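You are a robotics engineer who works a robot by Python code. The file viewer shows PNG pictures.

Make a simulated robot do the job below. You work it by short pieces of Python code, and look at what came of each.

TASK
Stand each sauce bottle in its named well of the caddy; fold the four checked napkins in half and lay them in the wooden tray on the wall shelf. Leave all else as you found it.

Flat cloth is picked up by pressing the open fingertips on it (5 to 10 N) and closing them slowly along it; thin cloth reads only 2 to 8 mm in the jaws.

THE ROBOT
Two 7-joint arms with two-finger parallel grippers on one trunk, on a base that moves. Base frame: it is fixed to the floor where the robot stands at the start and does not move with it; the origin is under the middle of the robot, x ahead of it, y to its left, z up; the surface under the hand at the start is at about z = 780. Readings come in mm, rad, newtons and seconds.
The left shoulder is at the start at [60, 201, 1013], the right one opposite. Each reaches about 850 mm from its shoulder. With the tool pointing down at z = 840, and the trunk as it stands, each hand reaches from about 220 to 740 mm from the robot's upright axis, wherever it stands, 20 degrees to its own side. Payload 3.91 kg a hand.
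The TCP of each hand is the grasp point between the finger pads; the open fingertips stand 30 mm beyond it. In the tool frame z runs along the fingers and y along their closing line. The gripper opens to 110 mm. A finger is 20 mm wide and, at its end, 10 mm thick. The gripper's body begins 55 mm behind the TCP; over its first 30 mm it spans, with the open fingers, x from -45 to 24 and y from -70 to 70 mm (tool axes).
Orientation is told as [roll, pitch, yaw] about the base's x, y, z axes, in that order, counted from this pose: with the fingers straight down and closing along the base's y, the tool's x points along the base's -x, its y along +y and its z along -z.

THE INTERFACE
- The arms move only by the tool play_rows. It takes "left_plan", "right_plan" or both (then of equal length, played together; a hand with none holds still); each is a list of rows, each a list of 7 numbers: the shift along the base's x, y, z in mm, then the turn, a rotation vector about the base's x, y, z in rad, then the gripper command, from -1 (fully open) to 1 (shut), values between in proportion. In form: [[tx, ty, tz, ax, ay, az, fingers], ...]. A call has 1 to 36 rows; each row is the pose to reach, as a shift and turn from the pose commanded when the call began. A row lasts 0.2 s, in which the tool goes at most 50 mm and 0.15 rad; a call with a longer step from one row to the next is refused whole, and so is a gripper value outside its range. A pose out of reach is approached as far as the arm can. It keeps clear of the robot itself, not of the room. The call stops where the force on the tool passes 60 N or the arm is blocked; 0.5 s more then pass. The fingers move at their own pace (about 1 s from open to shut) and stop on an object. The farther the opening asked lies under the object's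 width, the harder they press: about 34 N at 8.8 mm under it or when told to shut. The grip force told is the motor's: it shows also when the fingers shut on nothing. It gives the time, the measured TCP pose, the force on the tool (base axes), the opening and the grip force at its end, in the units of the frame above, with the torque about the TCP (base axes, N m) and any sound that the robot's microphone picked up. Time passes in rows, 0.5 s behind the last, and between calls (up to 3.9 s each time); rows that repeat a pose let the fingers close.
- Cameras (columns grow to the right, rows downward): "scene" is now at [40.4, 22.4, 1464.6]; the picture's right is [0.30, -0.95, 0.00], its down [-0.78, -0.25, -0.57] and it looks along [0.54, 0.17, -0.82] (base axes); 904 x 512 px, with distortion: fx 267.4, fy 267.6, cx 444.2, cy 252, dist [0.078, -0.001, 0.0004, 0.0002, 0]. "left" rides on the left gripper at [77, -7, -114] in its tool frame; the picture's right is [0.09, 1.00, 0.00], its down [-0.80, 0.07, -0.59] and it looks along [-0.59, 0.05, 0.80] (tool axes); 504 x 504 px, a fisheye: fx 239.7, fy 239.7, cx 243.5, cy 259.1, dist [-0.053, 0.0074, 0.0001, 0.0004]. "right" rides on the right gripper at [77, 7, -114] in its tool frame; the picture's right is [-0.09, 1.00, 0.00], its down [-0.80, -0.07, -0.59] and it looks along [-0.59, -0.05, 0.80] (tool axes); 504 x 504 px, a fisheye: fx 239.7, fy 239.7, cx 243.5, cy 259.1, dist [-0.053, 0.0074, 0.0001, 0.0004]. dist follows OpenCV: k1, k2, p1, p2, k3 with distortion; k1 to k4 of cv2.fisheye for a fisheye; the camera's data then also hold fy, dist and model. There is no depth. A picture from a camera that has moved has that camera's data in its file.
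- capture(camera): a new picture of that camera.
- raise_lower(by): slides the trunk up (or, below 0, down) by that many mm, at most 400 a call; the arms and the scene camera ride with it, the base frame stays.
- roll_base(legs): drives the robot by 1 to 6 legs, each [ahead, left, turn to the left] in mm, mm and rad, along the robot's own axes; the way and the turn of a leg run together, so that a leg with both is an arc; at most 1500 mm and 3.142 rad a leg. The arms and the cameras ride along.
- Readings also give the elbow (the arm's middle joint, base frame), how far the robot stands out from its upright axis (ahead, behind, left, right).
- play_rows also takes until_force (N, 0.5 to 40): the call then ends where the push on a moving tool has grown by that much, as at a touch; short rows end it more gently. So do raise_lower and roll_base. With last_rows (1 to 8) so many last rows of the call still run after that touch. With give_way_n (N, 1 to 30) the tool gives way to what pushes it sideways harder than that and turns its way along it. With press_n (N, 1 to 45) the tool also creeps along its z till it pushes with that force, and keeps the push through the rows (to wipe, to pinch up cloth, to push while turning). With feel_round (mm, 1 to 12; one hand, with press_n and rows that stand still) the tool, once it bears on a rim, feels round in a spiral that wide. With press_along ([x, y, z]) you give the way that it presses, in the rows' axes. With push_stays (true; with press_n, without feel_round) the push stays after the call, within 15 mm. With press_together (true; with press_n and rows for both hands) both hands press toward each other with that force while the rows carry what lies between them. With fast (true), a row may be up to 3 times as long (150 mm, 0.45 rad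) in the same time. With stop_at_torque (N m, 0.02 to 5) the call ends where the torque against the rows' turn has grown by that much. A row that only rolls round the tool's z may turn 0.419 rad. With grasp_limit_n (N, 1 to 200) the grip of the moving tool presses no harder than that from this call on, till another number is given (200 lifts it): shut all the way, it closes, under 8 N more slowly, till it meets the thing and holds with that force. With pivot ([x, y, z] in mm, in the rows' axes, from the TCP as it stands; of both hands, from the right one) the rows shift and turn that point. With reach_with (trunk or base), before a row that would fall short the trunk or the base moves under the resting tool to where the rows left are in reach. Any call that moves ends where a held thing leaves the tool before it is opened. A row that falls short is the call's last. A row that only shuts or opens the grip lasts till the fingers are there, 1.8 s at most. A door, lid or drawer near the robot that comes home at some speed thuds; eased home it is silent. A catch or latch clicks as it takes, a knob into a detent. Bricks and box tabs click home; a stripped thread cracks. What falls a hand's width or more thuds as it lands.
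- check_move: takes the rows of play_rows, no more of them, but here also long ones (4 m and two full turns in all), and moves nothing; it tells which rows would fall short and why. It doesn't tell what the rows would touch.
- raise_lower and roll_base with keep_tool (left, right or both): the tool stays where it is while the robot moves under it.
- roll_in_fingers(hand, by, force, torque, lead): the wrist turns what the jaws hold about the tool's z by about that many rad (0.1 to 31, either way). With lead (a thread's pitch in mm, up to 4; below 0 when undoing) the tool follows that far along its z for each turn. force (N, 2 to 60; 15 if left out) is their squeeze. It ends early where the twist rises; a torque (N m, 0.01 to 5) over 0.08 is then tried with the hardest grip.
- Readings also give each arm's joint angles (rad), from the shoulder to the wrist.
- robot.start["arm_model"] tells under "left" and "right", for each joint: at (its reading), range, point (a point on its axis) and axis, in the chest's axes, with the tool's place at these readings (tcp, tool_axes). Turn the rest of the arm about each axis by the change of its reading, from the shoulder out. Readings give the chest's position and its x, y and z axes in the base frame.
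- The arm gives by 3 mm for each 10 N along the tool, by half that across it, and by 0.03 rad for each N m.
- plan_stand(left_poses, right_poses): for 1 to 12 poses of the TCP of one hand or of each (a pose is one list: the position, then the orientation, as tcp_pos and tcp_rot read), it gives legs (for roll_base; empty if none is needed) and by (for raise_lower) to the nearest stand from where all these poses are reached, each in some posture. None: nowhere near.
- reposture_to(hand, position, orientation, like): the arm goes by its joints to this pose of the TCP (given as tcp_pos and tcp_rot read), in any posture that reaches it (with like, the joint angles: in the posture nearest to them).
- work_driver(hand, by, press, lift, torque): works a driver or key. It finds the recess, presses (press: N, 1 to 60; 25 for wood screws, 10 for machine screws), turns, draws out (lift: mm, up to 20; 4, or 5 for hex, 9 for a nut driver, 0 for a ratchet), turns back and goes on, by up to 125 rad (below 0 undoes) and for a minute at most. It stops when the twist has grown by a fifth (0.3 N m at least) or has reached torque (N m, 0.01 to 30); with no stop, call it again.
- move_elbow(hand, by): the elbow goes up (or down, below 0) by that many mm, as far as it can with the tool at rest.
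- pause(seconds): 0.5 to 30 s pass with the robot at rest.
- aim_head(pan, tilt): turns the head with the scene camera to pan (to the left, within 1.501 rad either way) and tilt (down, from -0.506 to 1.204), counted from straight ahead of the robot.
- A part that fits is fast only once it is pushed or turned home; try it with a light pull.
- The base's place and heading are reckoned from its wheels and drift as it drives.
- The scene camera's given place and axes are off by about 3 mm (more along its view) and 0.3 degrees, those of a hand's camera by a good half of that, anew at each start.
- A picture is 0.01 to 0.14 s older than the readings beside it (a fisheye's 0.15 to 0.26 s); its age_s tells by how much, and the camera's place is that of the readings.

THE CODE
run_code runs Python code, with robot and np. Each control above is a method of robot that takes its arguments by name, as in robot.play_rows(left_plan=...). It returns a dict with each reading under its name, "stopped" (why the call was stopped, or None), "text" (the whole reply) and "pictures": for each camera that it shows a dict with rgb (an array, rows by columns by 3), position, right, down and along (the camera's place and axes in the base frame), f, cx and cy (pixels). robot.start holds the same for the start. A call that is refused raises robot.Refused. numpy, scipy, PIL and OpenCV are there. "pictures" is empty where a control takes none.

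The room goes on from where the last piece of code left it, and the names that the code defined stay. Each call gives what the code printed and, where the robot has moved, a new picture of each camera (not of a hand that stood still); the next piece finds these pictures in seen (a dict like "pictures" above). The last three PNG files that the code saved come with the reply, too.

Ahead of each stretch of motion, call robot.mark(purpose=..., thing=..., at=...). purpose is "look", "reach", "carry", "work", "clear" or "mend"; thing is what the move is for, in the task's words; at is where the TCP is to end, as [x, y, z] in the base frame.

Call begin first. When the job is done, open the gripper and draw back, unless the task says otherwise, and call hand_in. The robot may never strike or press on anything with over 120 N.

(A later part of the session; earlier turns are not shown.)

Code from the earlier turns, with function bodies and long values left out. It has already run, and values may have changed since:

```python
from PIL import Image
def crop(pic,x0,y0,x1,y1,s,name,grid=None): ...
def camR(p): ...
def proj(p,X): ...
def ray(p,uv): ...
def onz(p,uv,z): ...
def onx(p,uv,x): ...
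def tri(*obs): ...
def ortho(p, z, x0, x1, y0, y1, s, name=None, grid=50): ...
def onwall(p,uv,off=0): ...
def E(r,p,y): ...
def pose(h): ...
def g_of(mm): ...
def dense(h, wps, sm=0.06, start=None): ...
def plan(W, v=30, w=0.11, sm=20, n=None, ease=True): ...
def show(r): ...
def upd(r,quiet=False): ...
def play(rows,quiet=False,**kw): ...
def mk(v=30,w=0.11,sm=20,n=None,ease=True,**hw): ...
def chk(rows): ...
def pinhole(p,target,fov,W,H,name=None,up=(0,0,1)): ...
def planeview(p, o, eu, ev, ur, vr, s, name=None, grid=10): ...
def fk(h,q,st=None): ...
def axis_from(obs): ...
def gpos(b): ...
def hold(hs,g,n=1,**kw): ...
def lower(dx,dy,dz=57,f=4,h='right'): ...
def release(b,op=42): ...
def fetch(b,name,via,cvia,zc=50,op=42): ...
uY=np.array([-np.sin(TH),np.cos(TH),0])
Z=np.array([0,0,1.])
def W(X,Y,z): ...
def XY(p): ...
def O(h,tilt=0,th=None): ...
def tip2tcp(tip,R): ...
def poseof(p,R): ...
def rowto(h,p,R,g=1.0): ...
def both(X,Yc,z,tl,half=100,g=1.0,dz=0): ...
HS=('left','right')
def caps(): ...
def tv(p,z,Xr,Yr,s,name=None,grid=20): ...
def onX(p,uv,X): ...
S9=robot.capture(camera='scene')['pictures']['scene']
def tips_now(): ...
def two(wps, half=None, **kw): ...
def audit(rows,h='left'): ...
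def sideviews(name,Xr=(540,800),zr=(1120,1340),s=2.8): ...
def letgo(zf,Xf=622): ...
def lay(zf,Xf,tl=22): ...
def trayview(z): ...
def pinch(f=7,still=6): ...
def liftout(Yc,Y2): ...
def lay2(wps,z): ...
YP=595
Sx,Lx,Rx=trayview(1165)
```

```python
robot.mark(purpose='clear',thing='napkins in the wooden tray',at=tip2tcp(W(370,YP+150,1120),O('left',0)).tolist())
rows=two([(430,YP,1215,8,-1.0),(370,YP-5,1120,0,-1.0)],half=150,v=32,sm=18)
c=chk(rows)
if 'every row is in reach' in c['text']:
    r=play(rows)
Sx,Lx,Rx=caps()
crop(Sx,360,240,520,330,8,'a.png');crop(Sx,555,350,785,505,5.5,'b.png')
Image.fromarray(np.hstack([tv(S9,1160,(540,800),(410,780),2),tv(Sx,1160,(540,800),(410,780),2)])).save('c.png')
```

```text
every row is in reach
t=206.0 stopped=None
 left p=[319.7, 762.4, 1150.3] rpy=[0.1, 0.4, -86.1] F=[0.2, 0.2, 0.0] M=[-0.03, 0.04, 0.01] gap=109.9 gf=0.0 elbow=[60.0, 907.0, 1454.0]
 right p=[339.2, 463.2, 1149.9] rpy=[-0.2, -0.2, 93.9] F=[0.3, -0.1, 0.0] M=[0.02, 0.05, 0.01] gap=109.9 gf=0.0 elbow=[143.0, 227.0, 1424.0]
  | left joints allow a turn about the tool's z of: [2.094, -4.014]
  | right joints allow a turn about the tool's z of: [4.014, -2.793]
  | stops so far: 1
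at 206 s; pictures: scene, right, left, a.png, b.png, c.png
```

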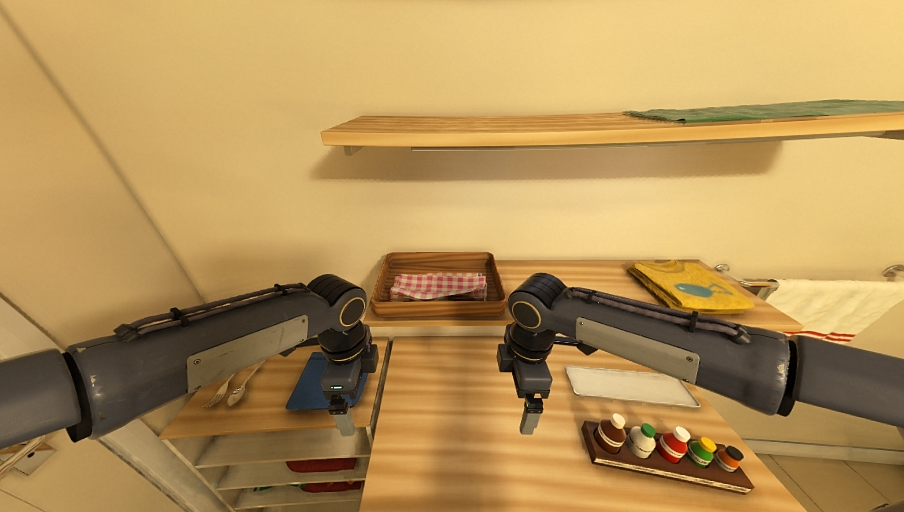

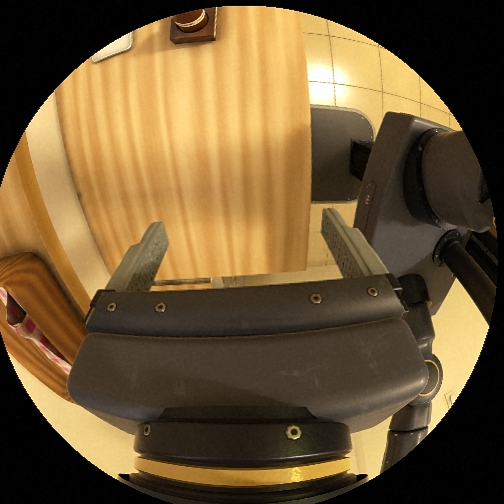

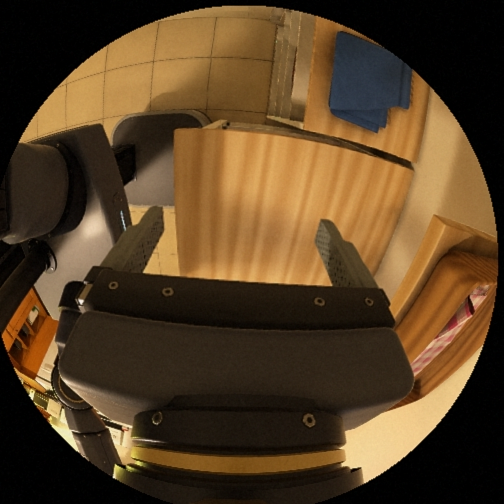

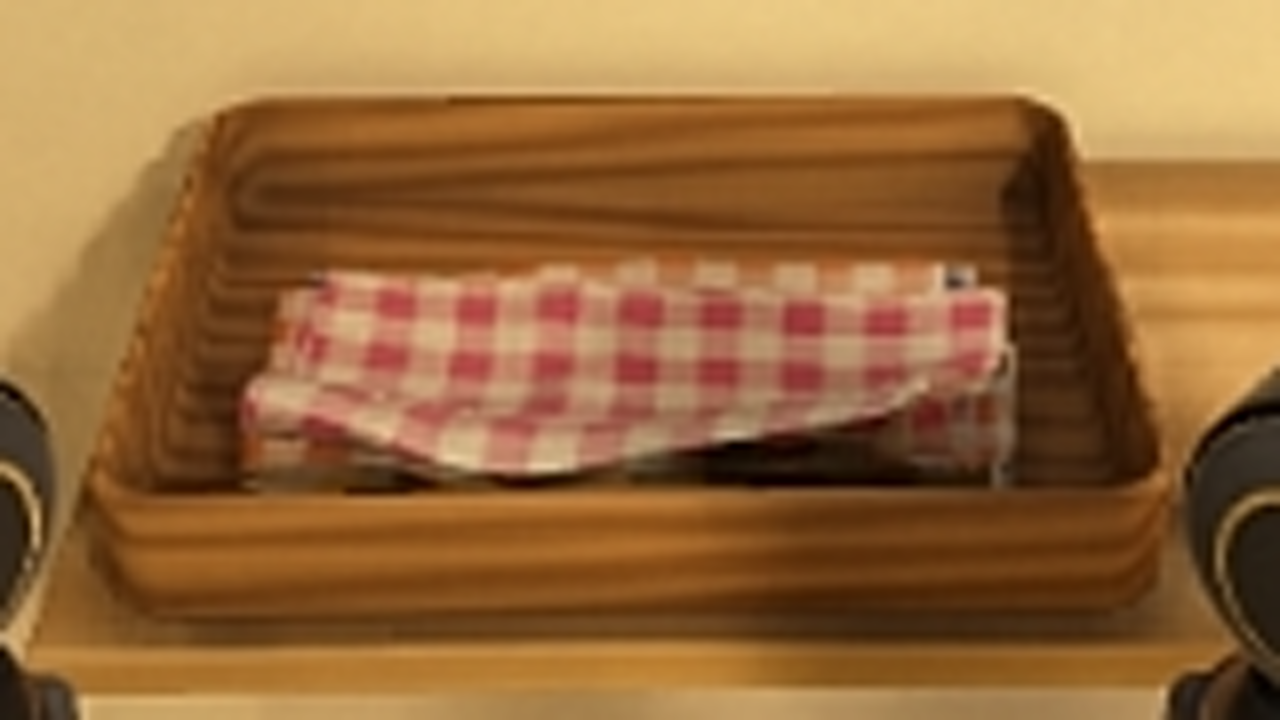

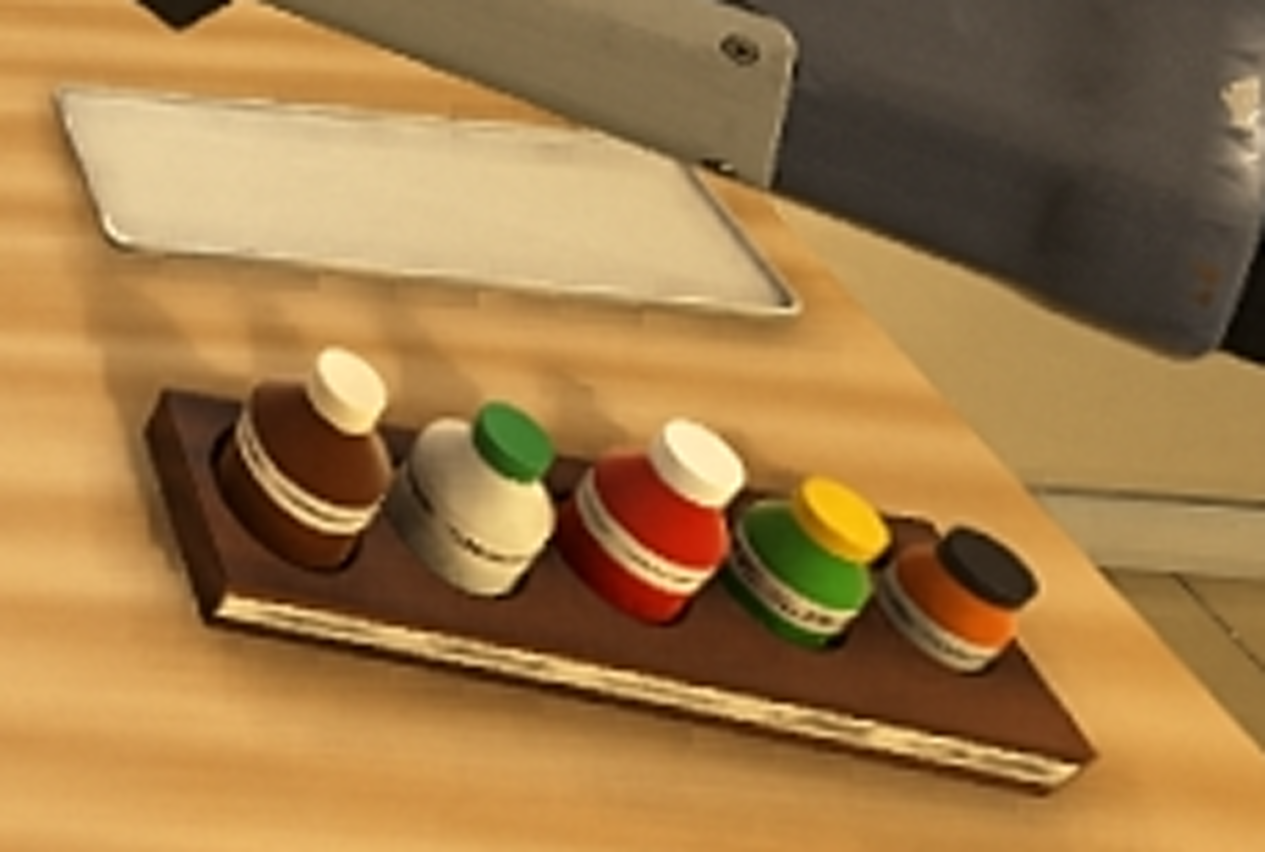

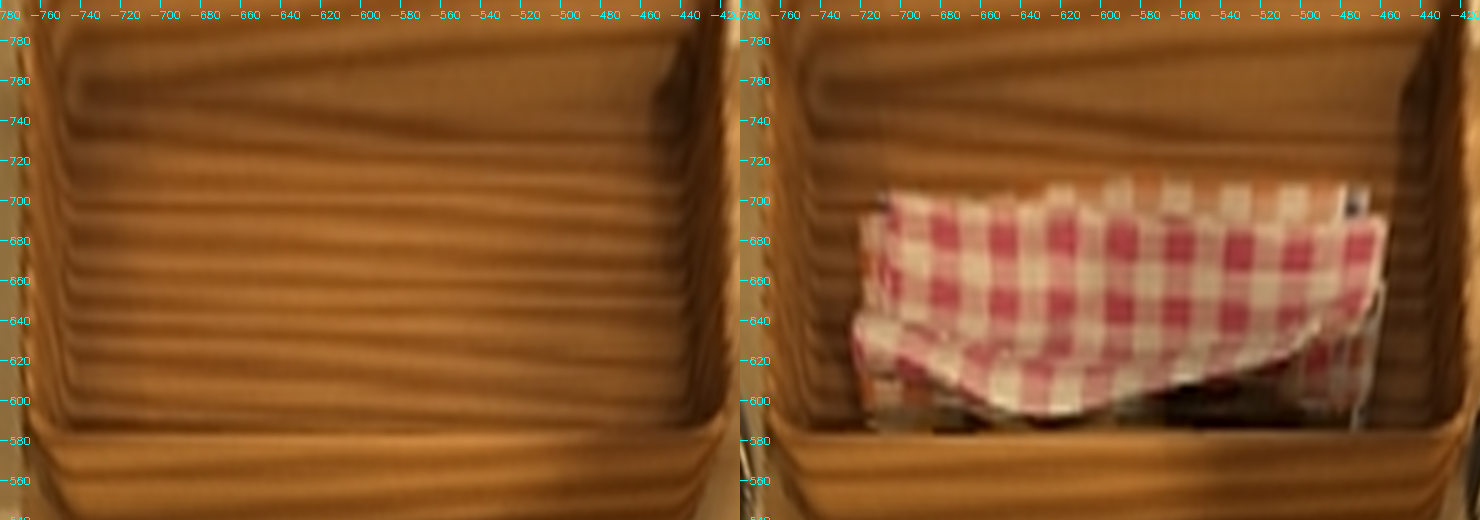

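```python
A=planeview(Lx,W(590,0,0),-uY,Z,(-770,-420),(1130,1230),4,None,10);B=planeview(Rx,W(590,0,0),-uY,Z,(-770,-420),(1130,1230),4,None,10);C=planeview(Sx,W(590,0,0),-uY,Z,(-770,-420),(1130,1230),4,None,10)
Image.fromarray(np.vstack([A,B,C])).save('a.png')
print(XY(Lx['position']),Lx['position'][2],XY(Rx['position']),Rx['position'][2])
```

```text
[361.7 815.3] 1264.7 [361.6 362.4] 1264.0
at 206 s; pictures: a.png
```

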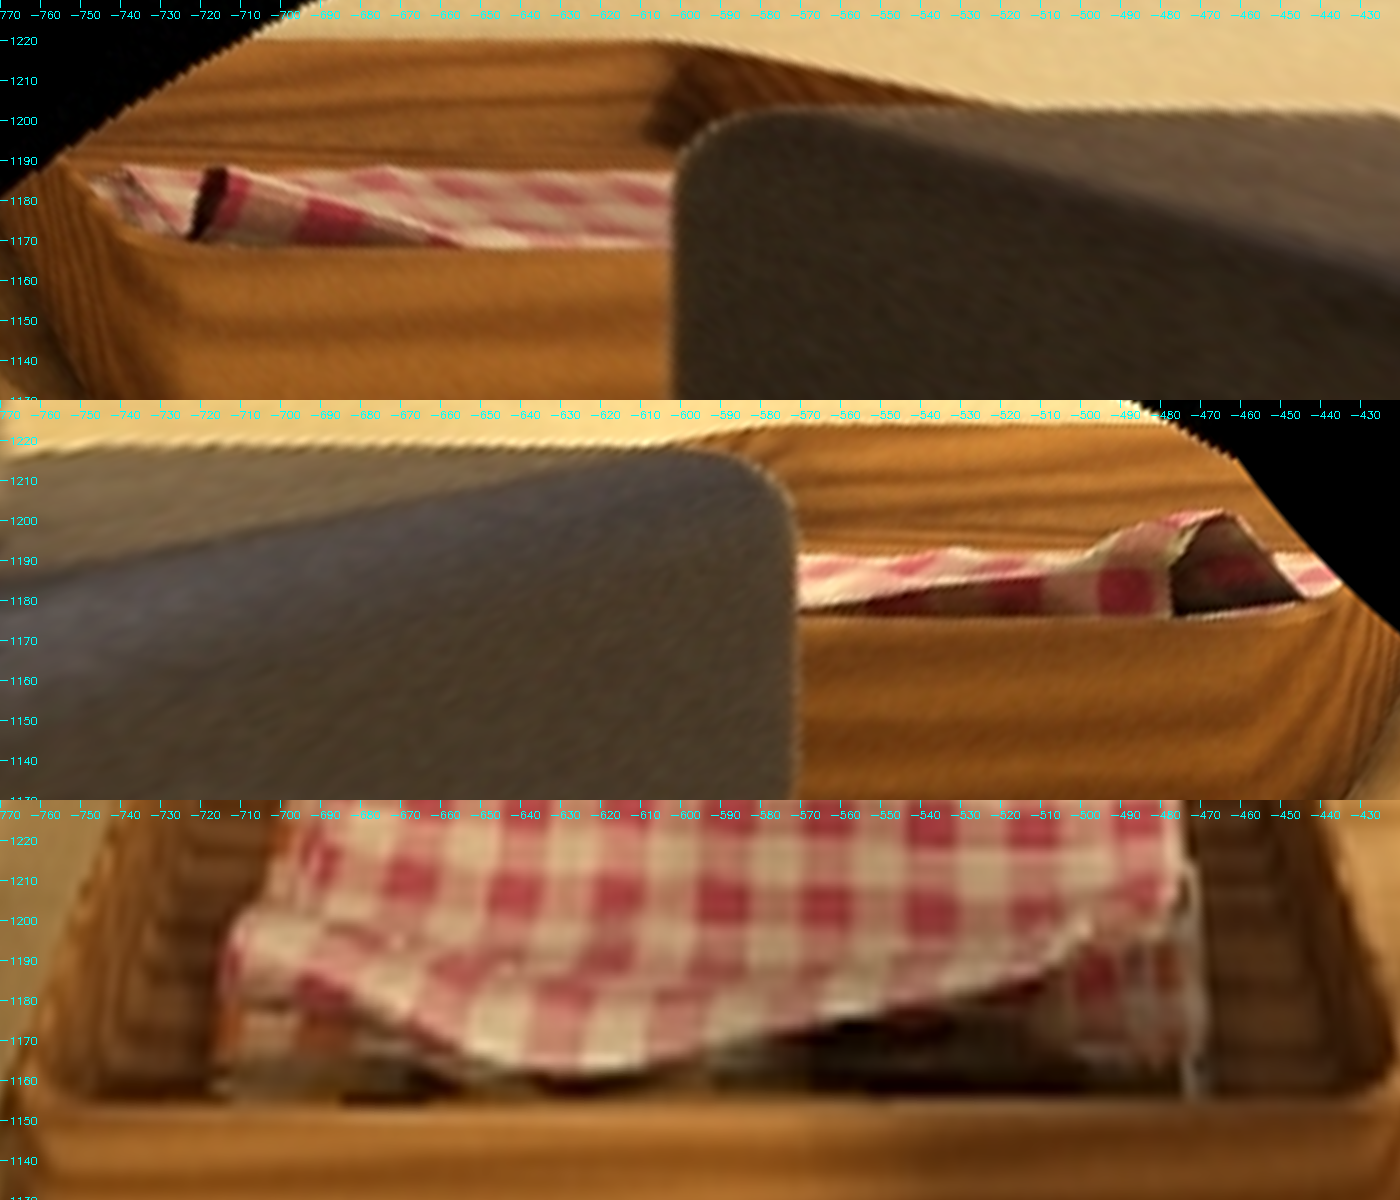

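Request:
hand_in()

```text
Handed in.
```

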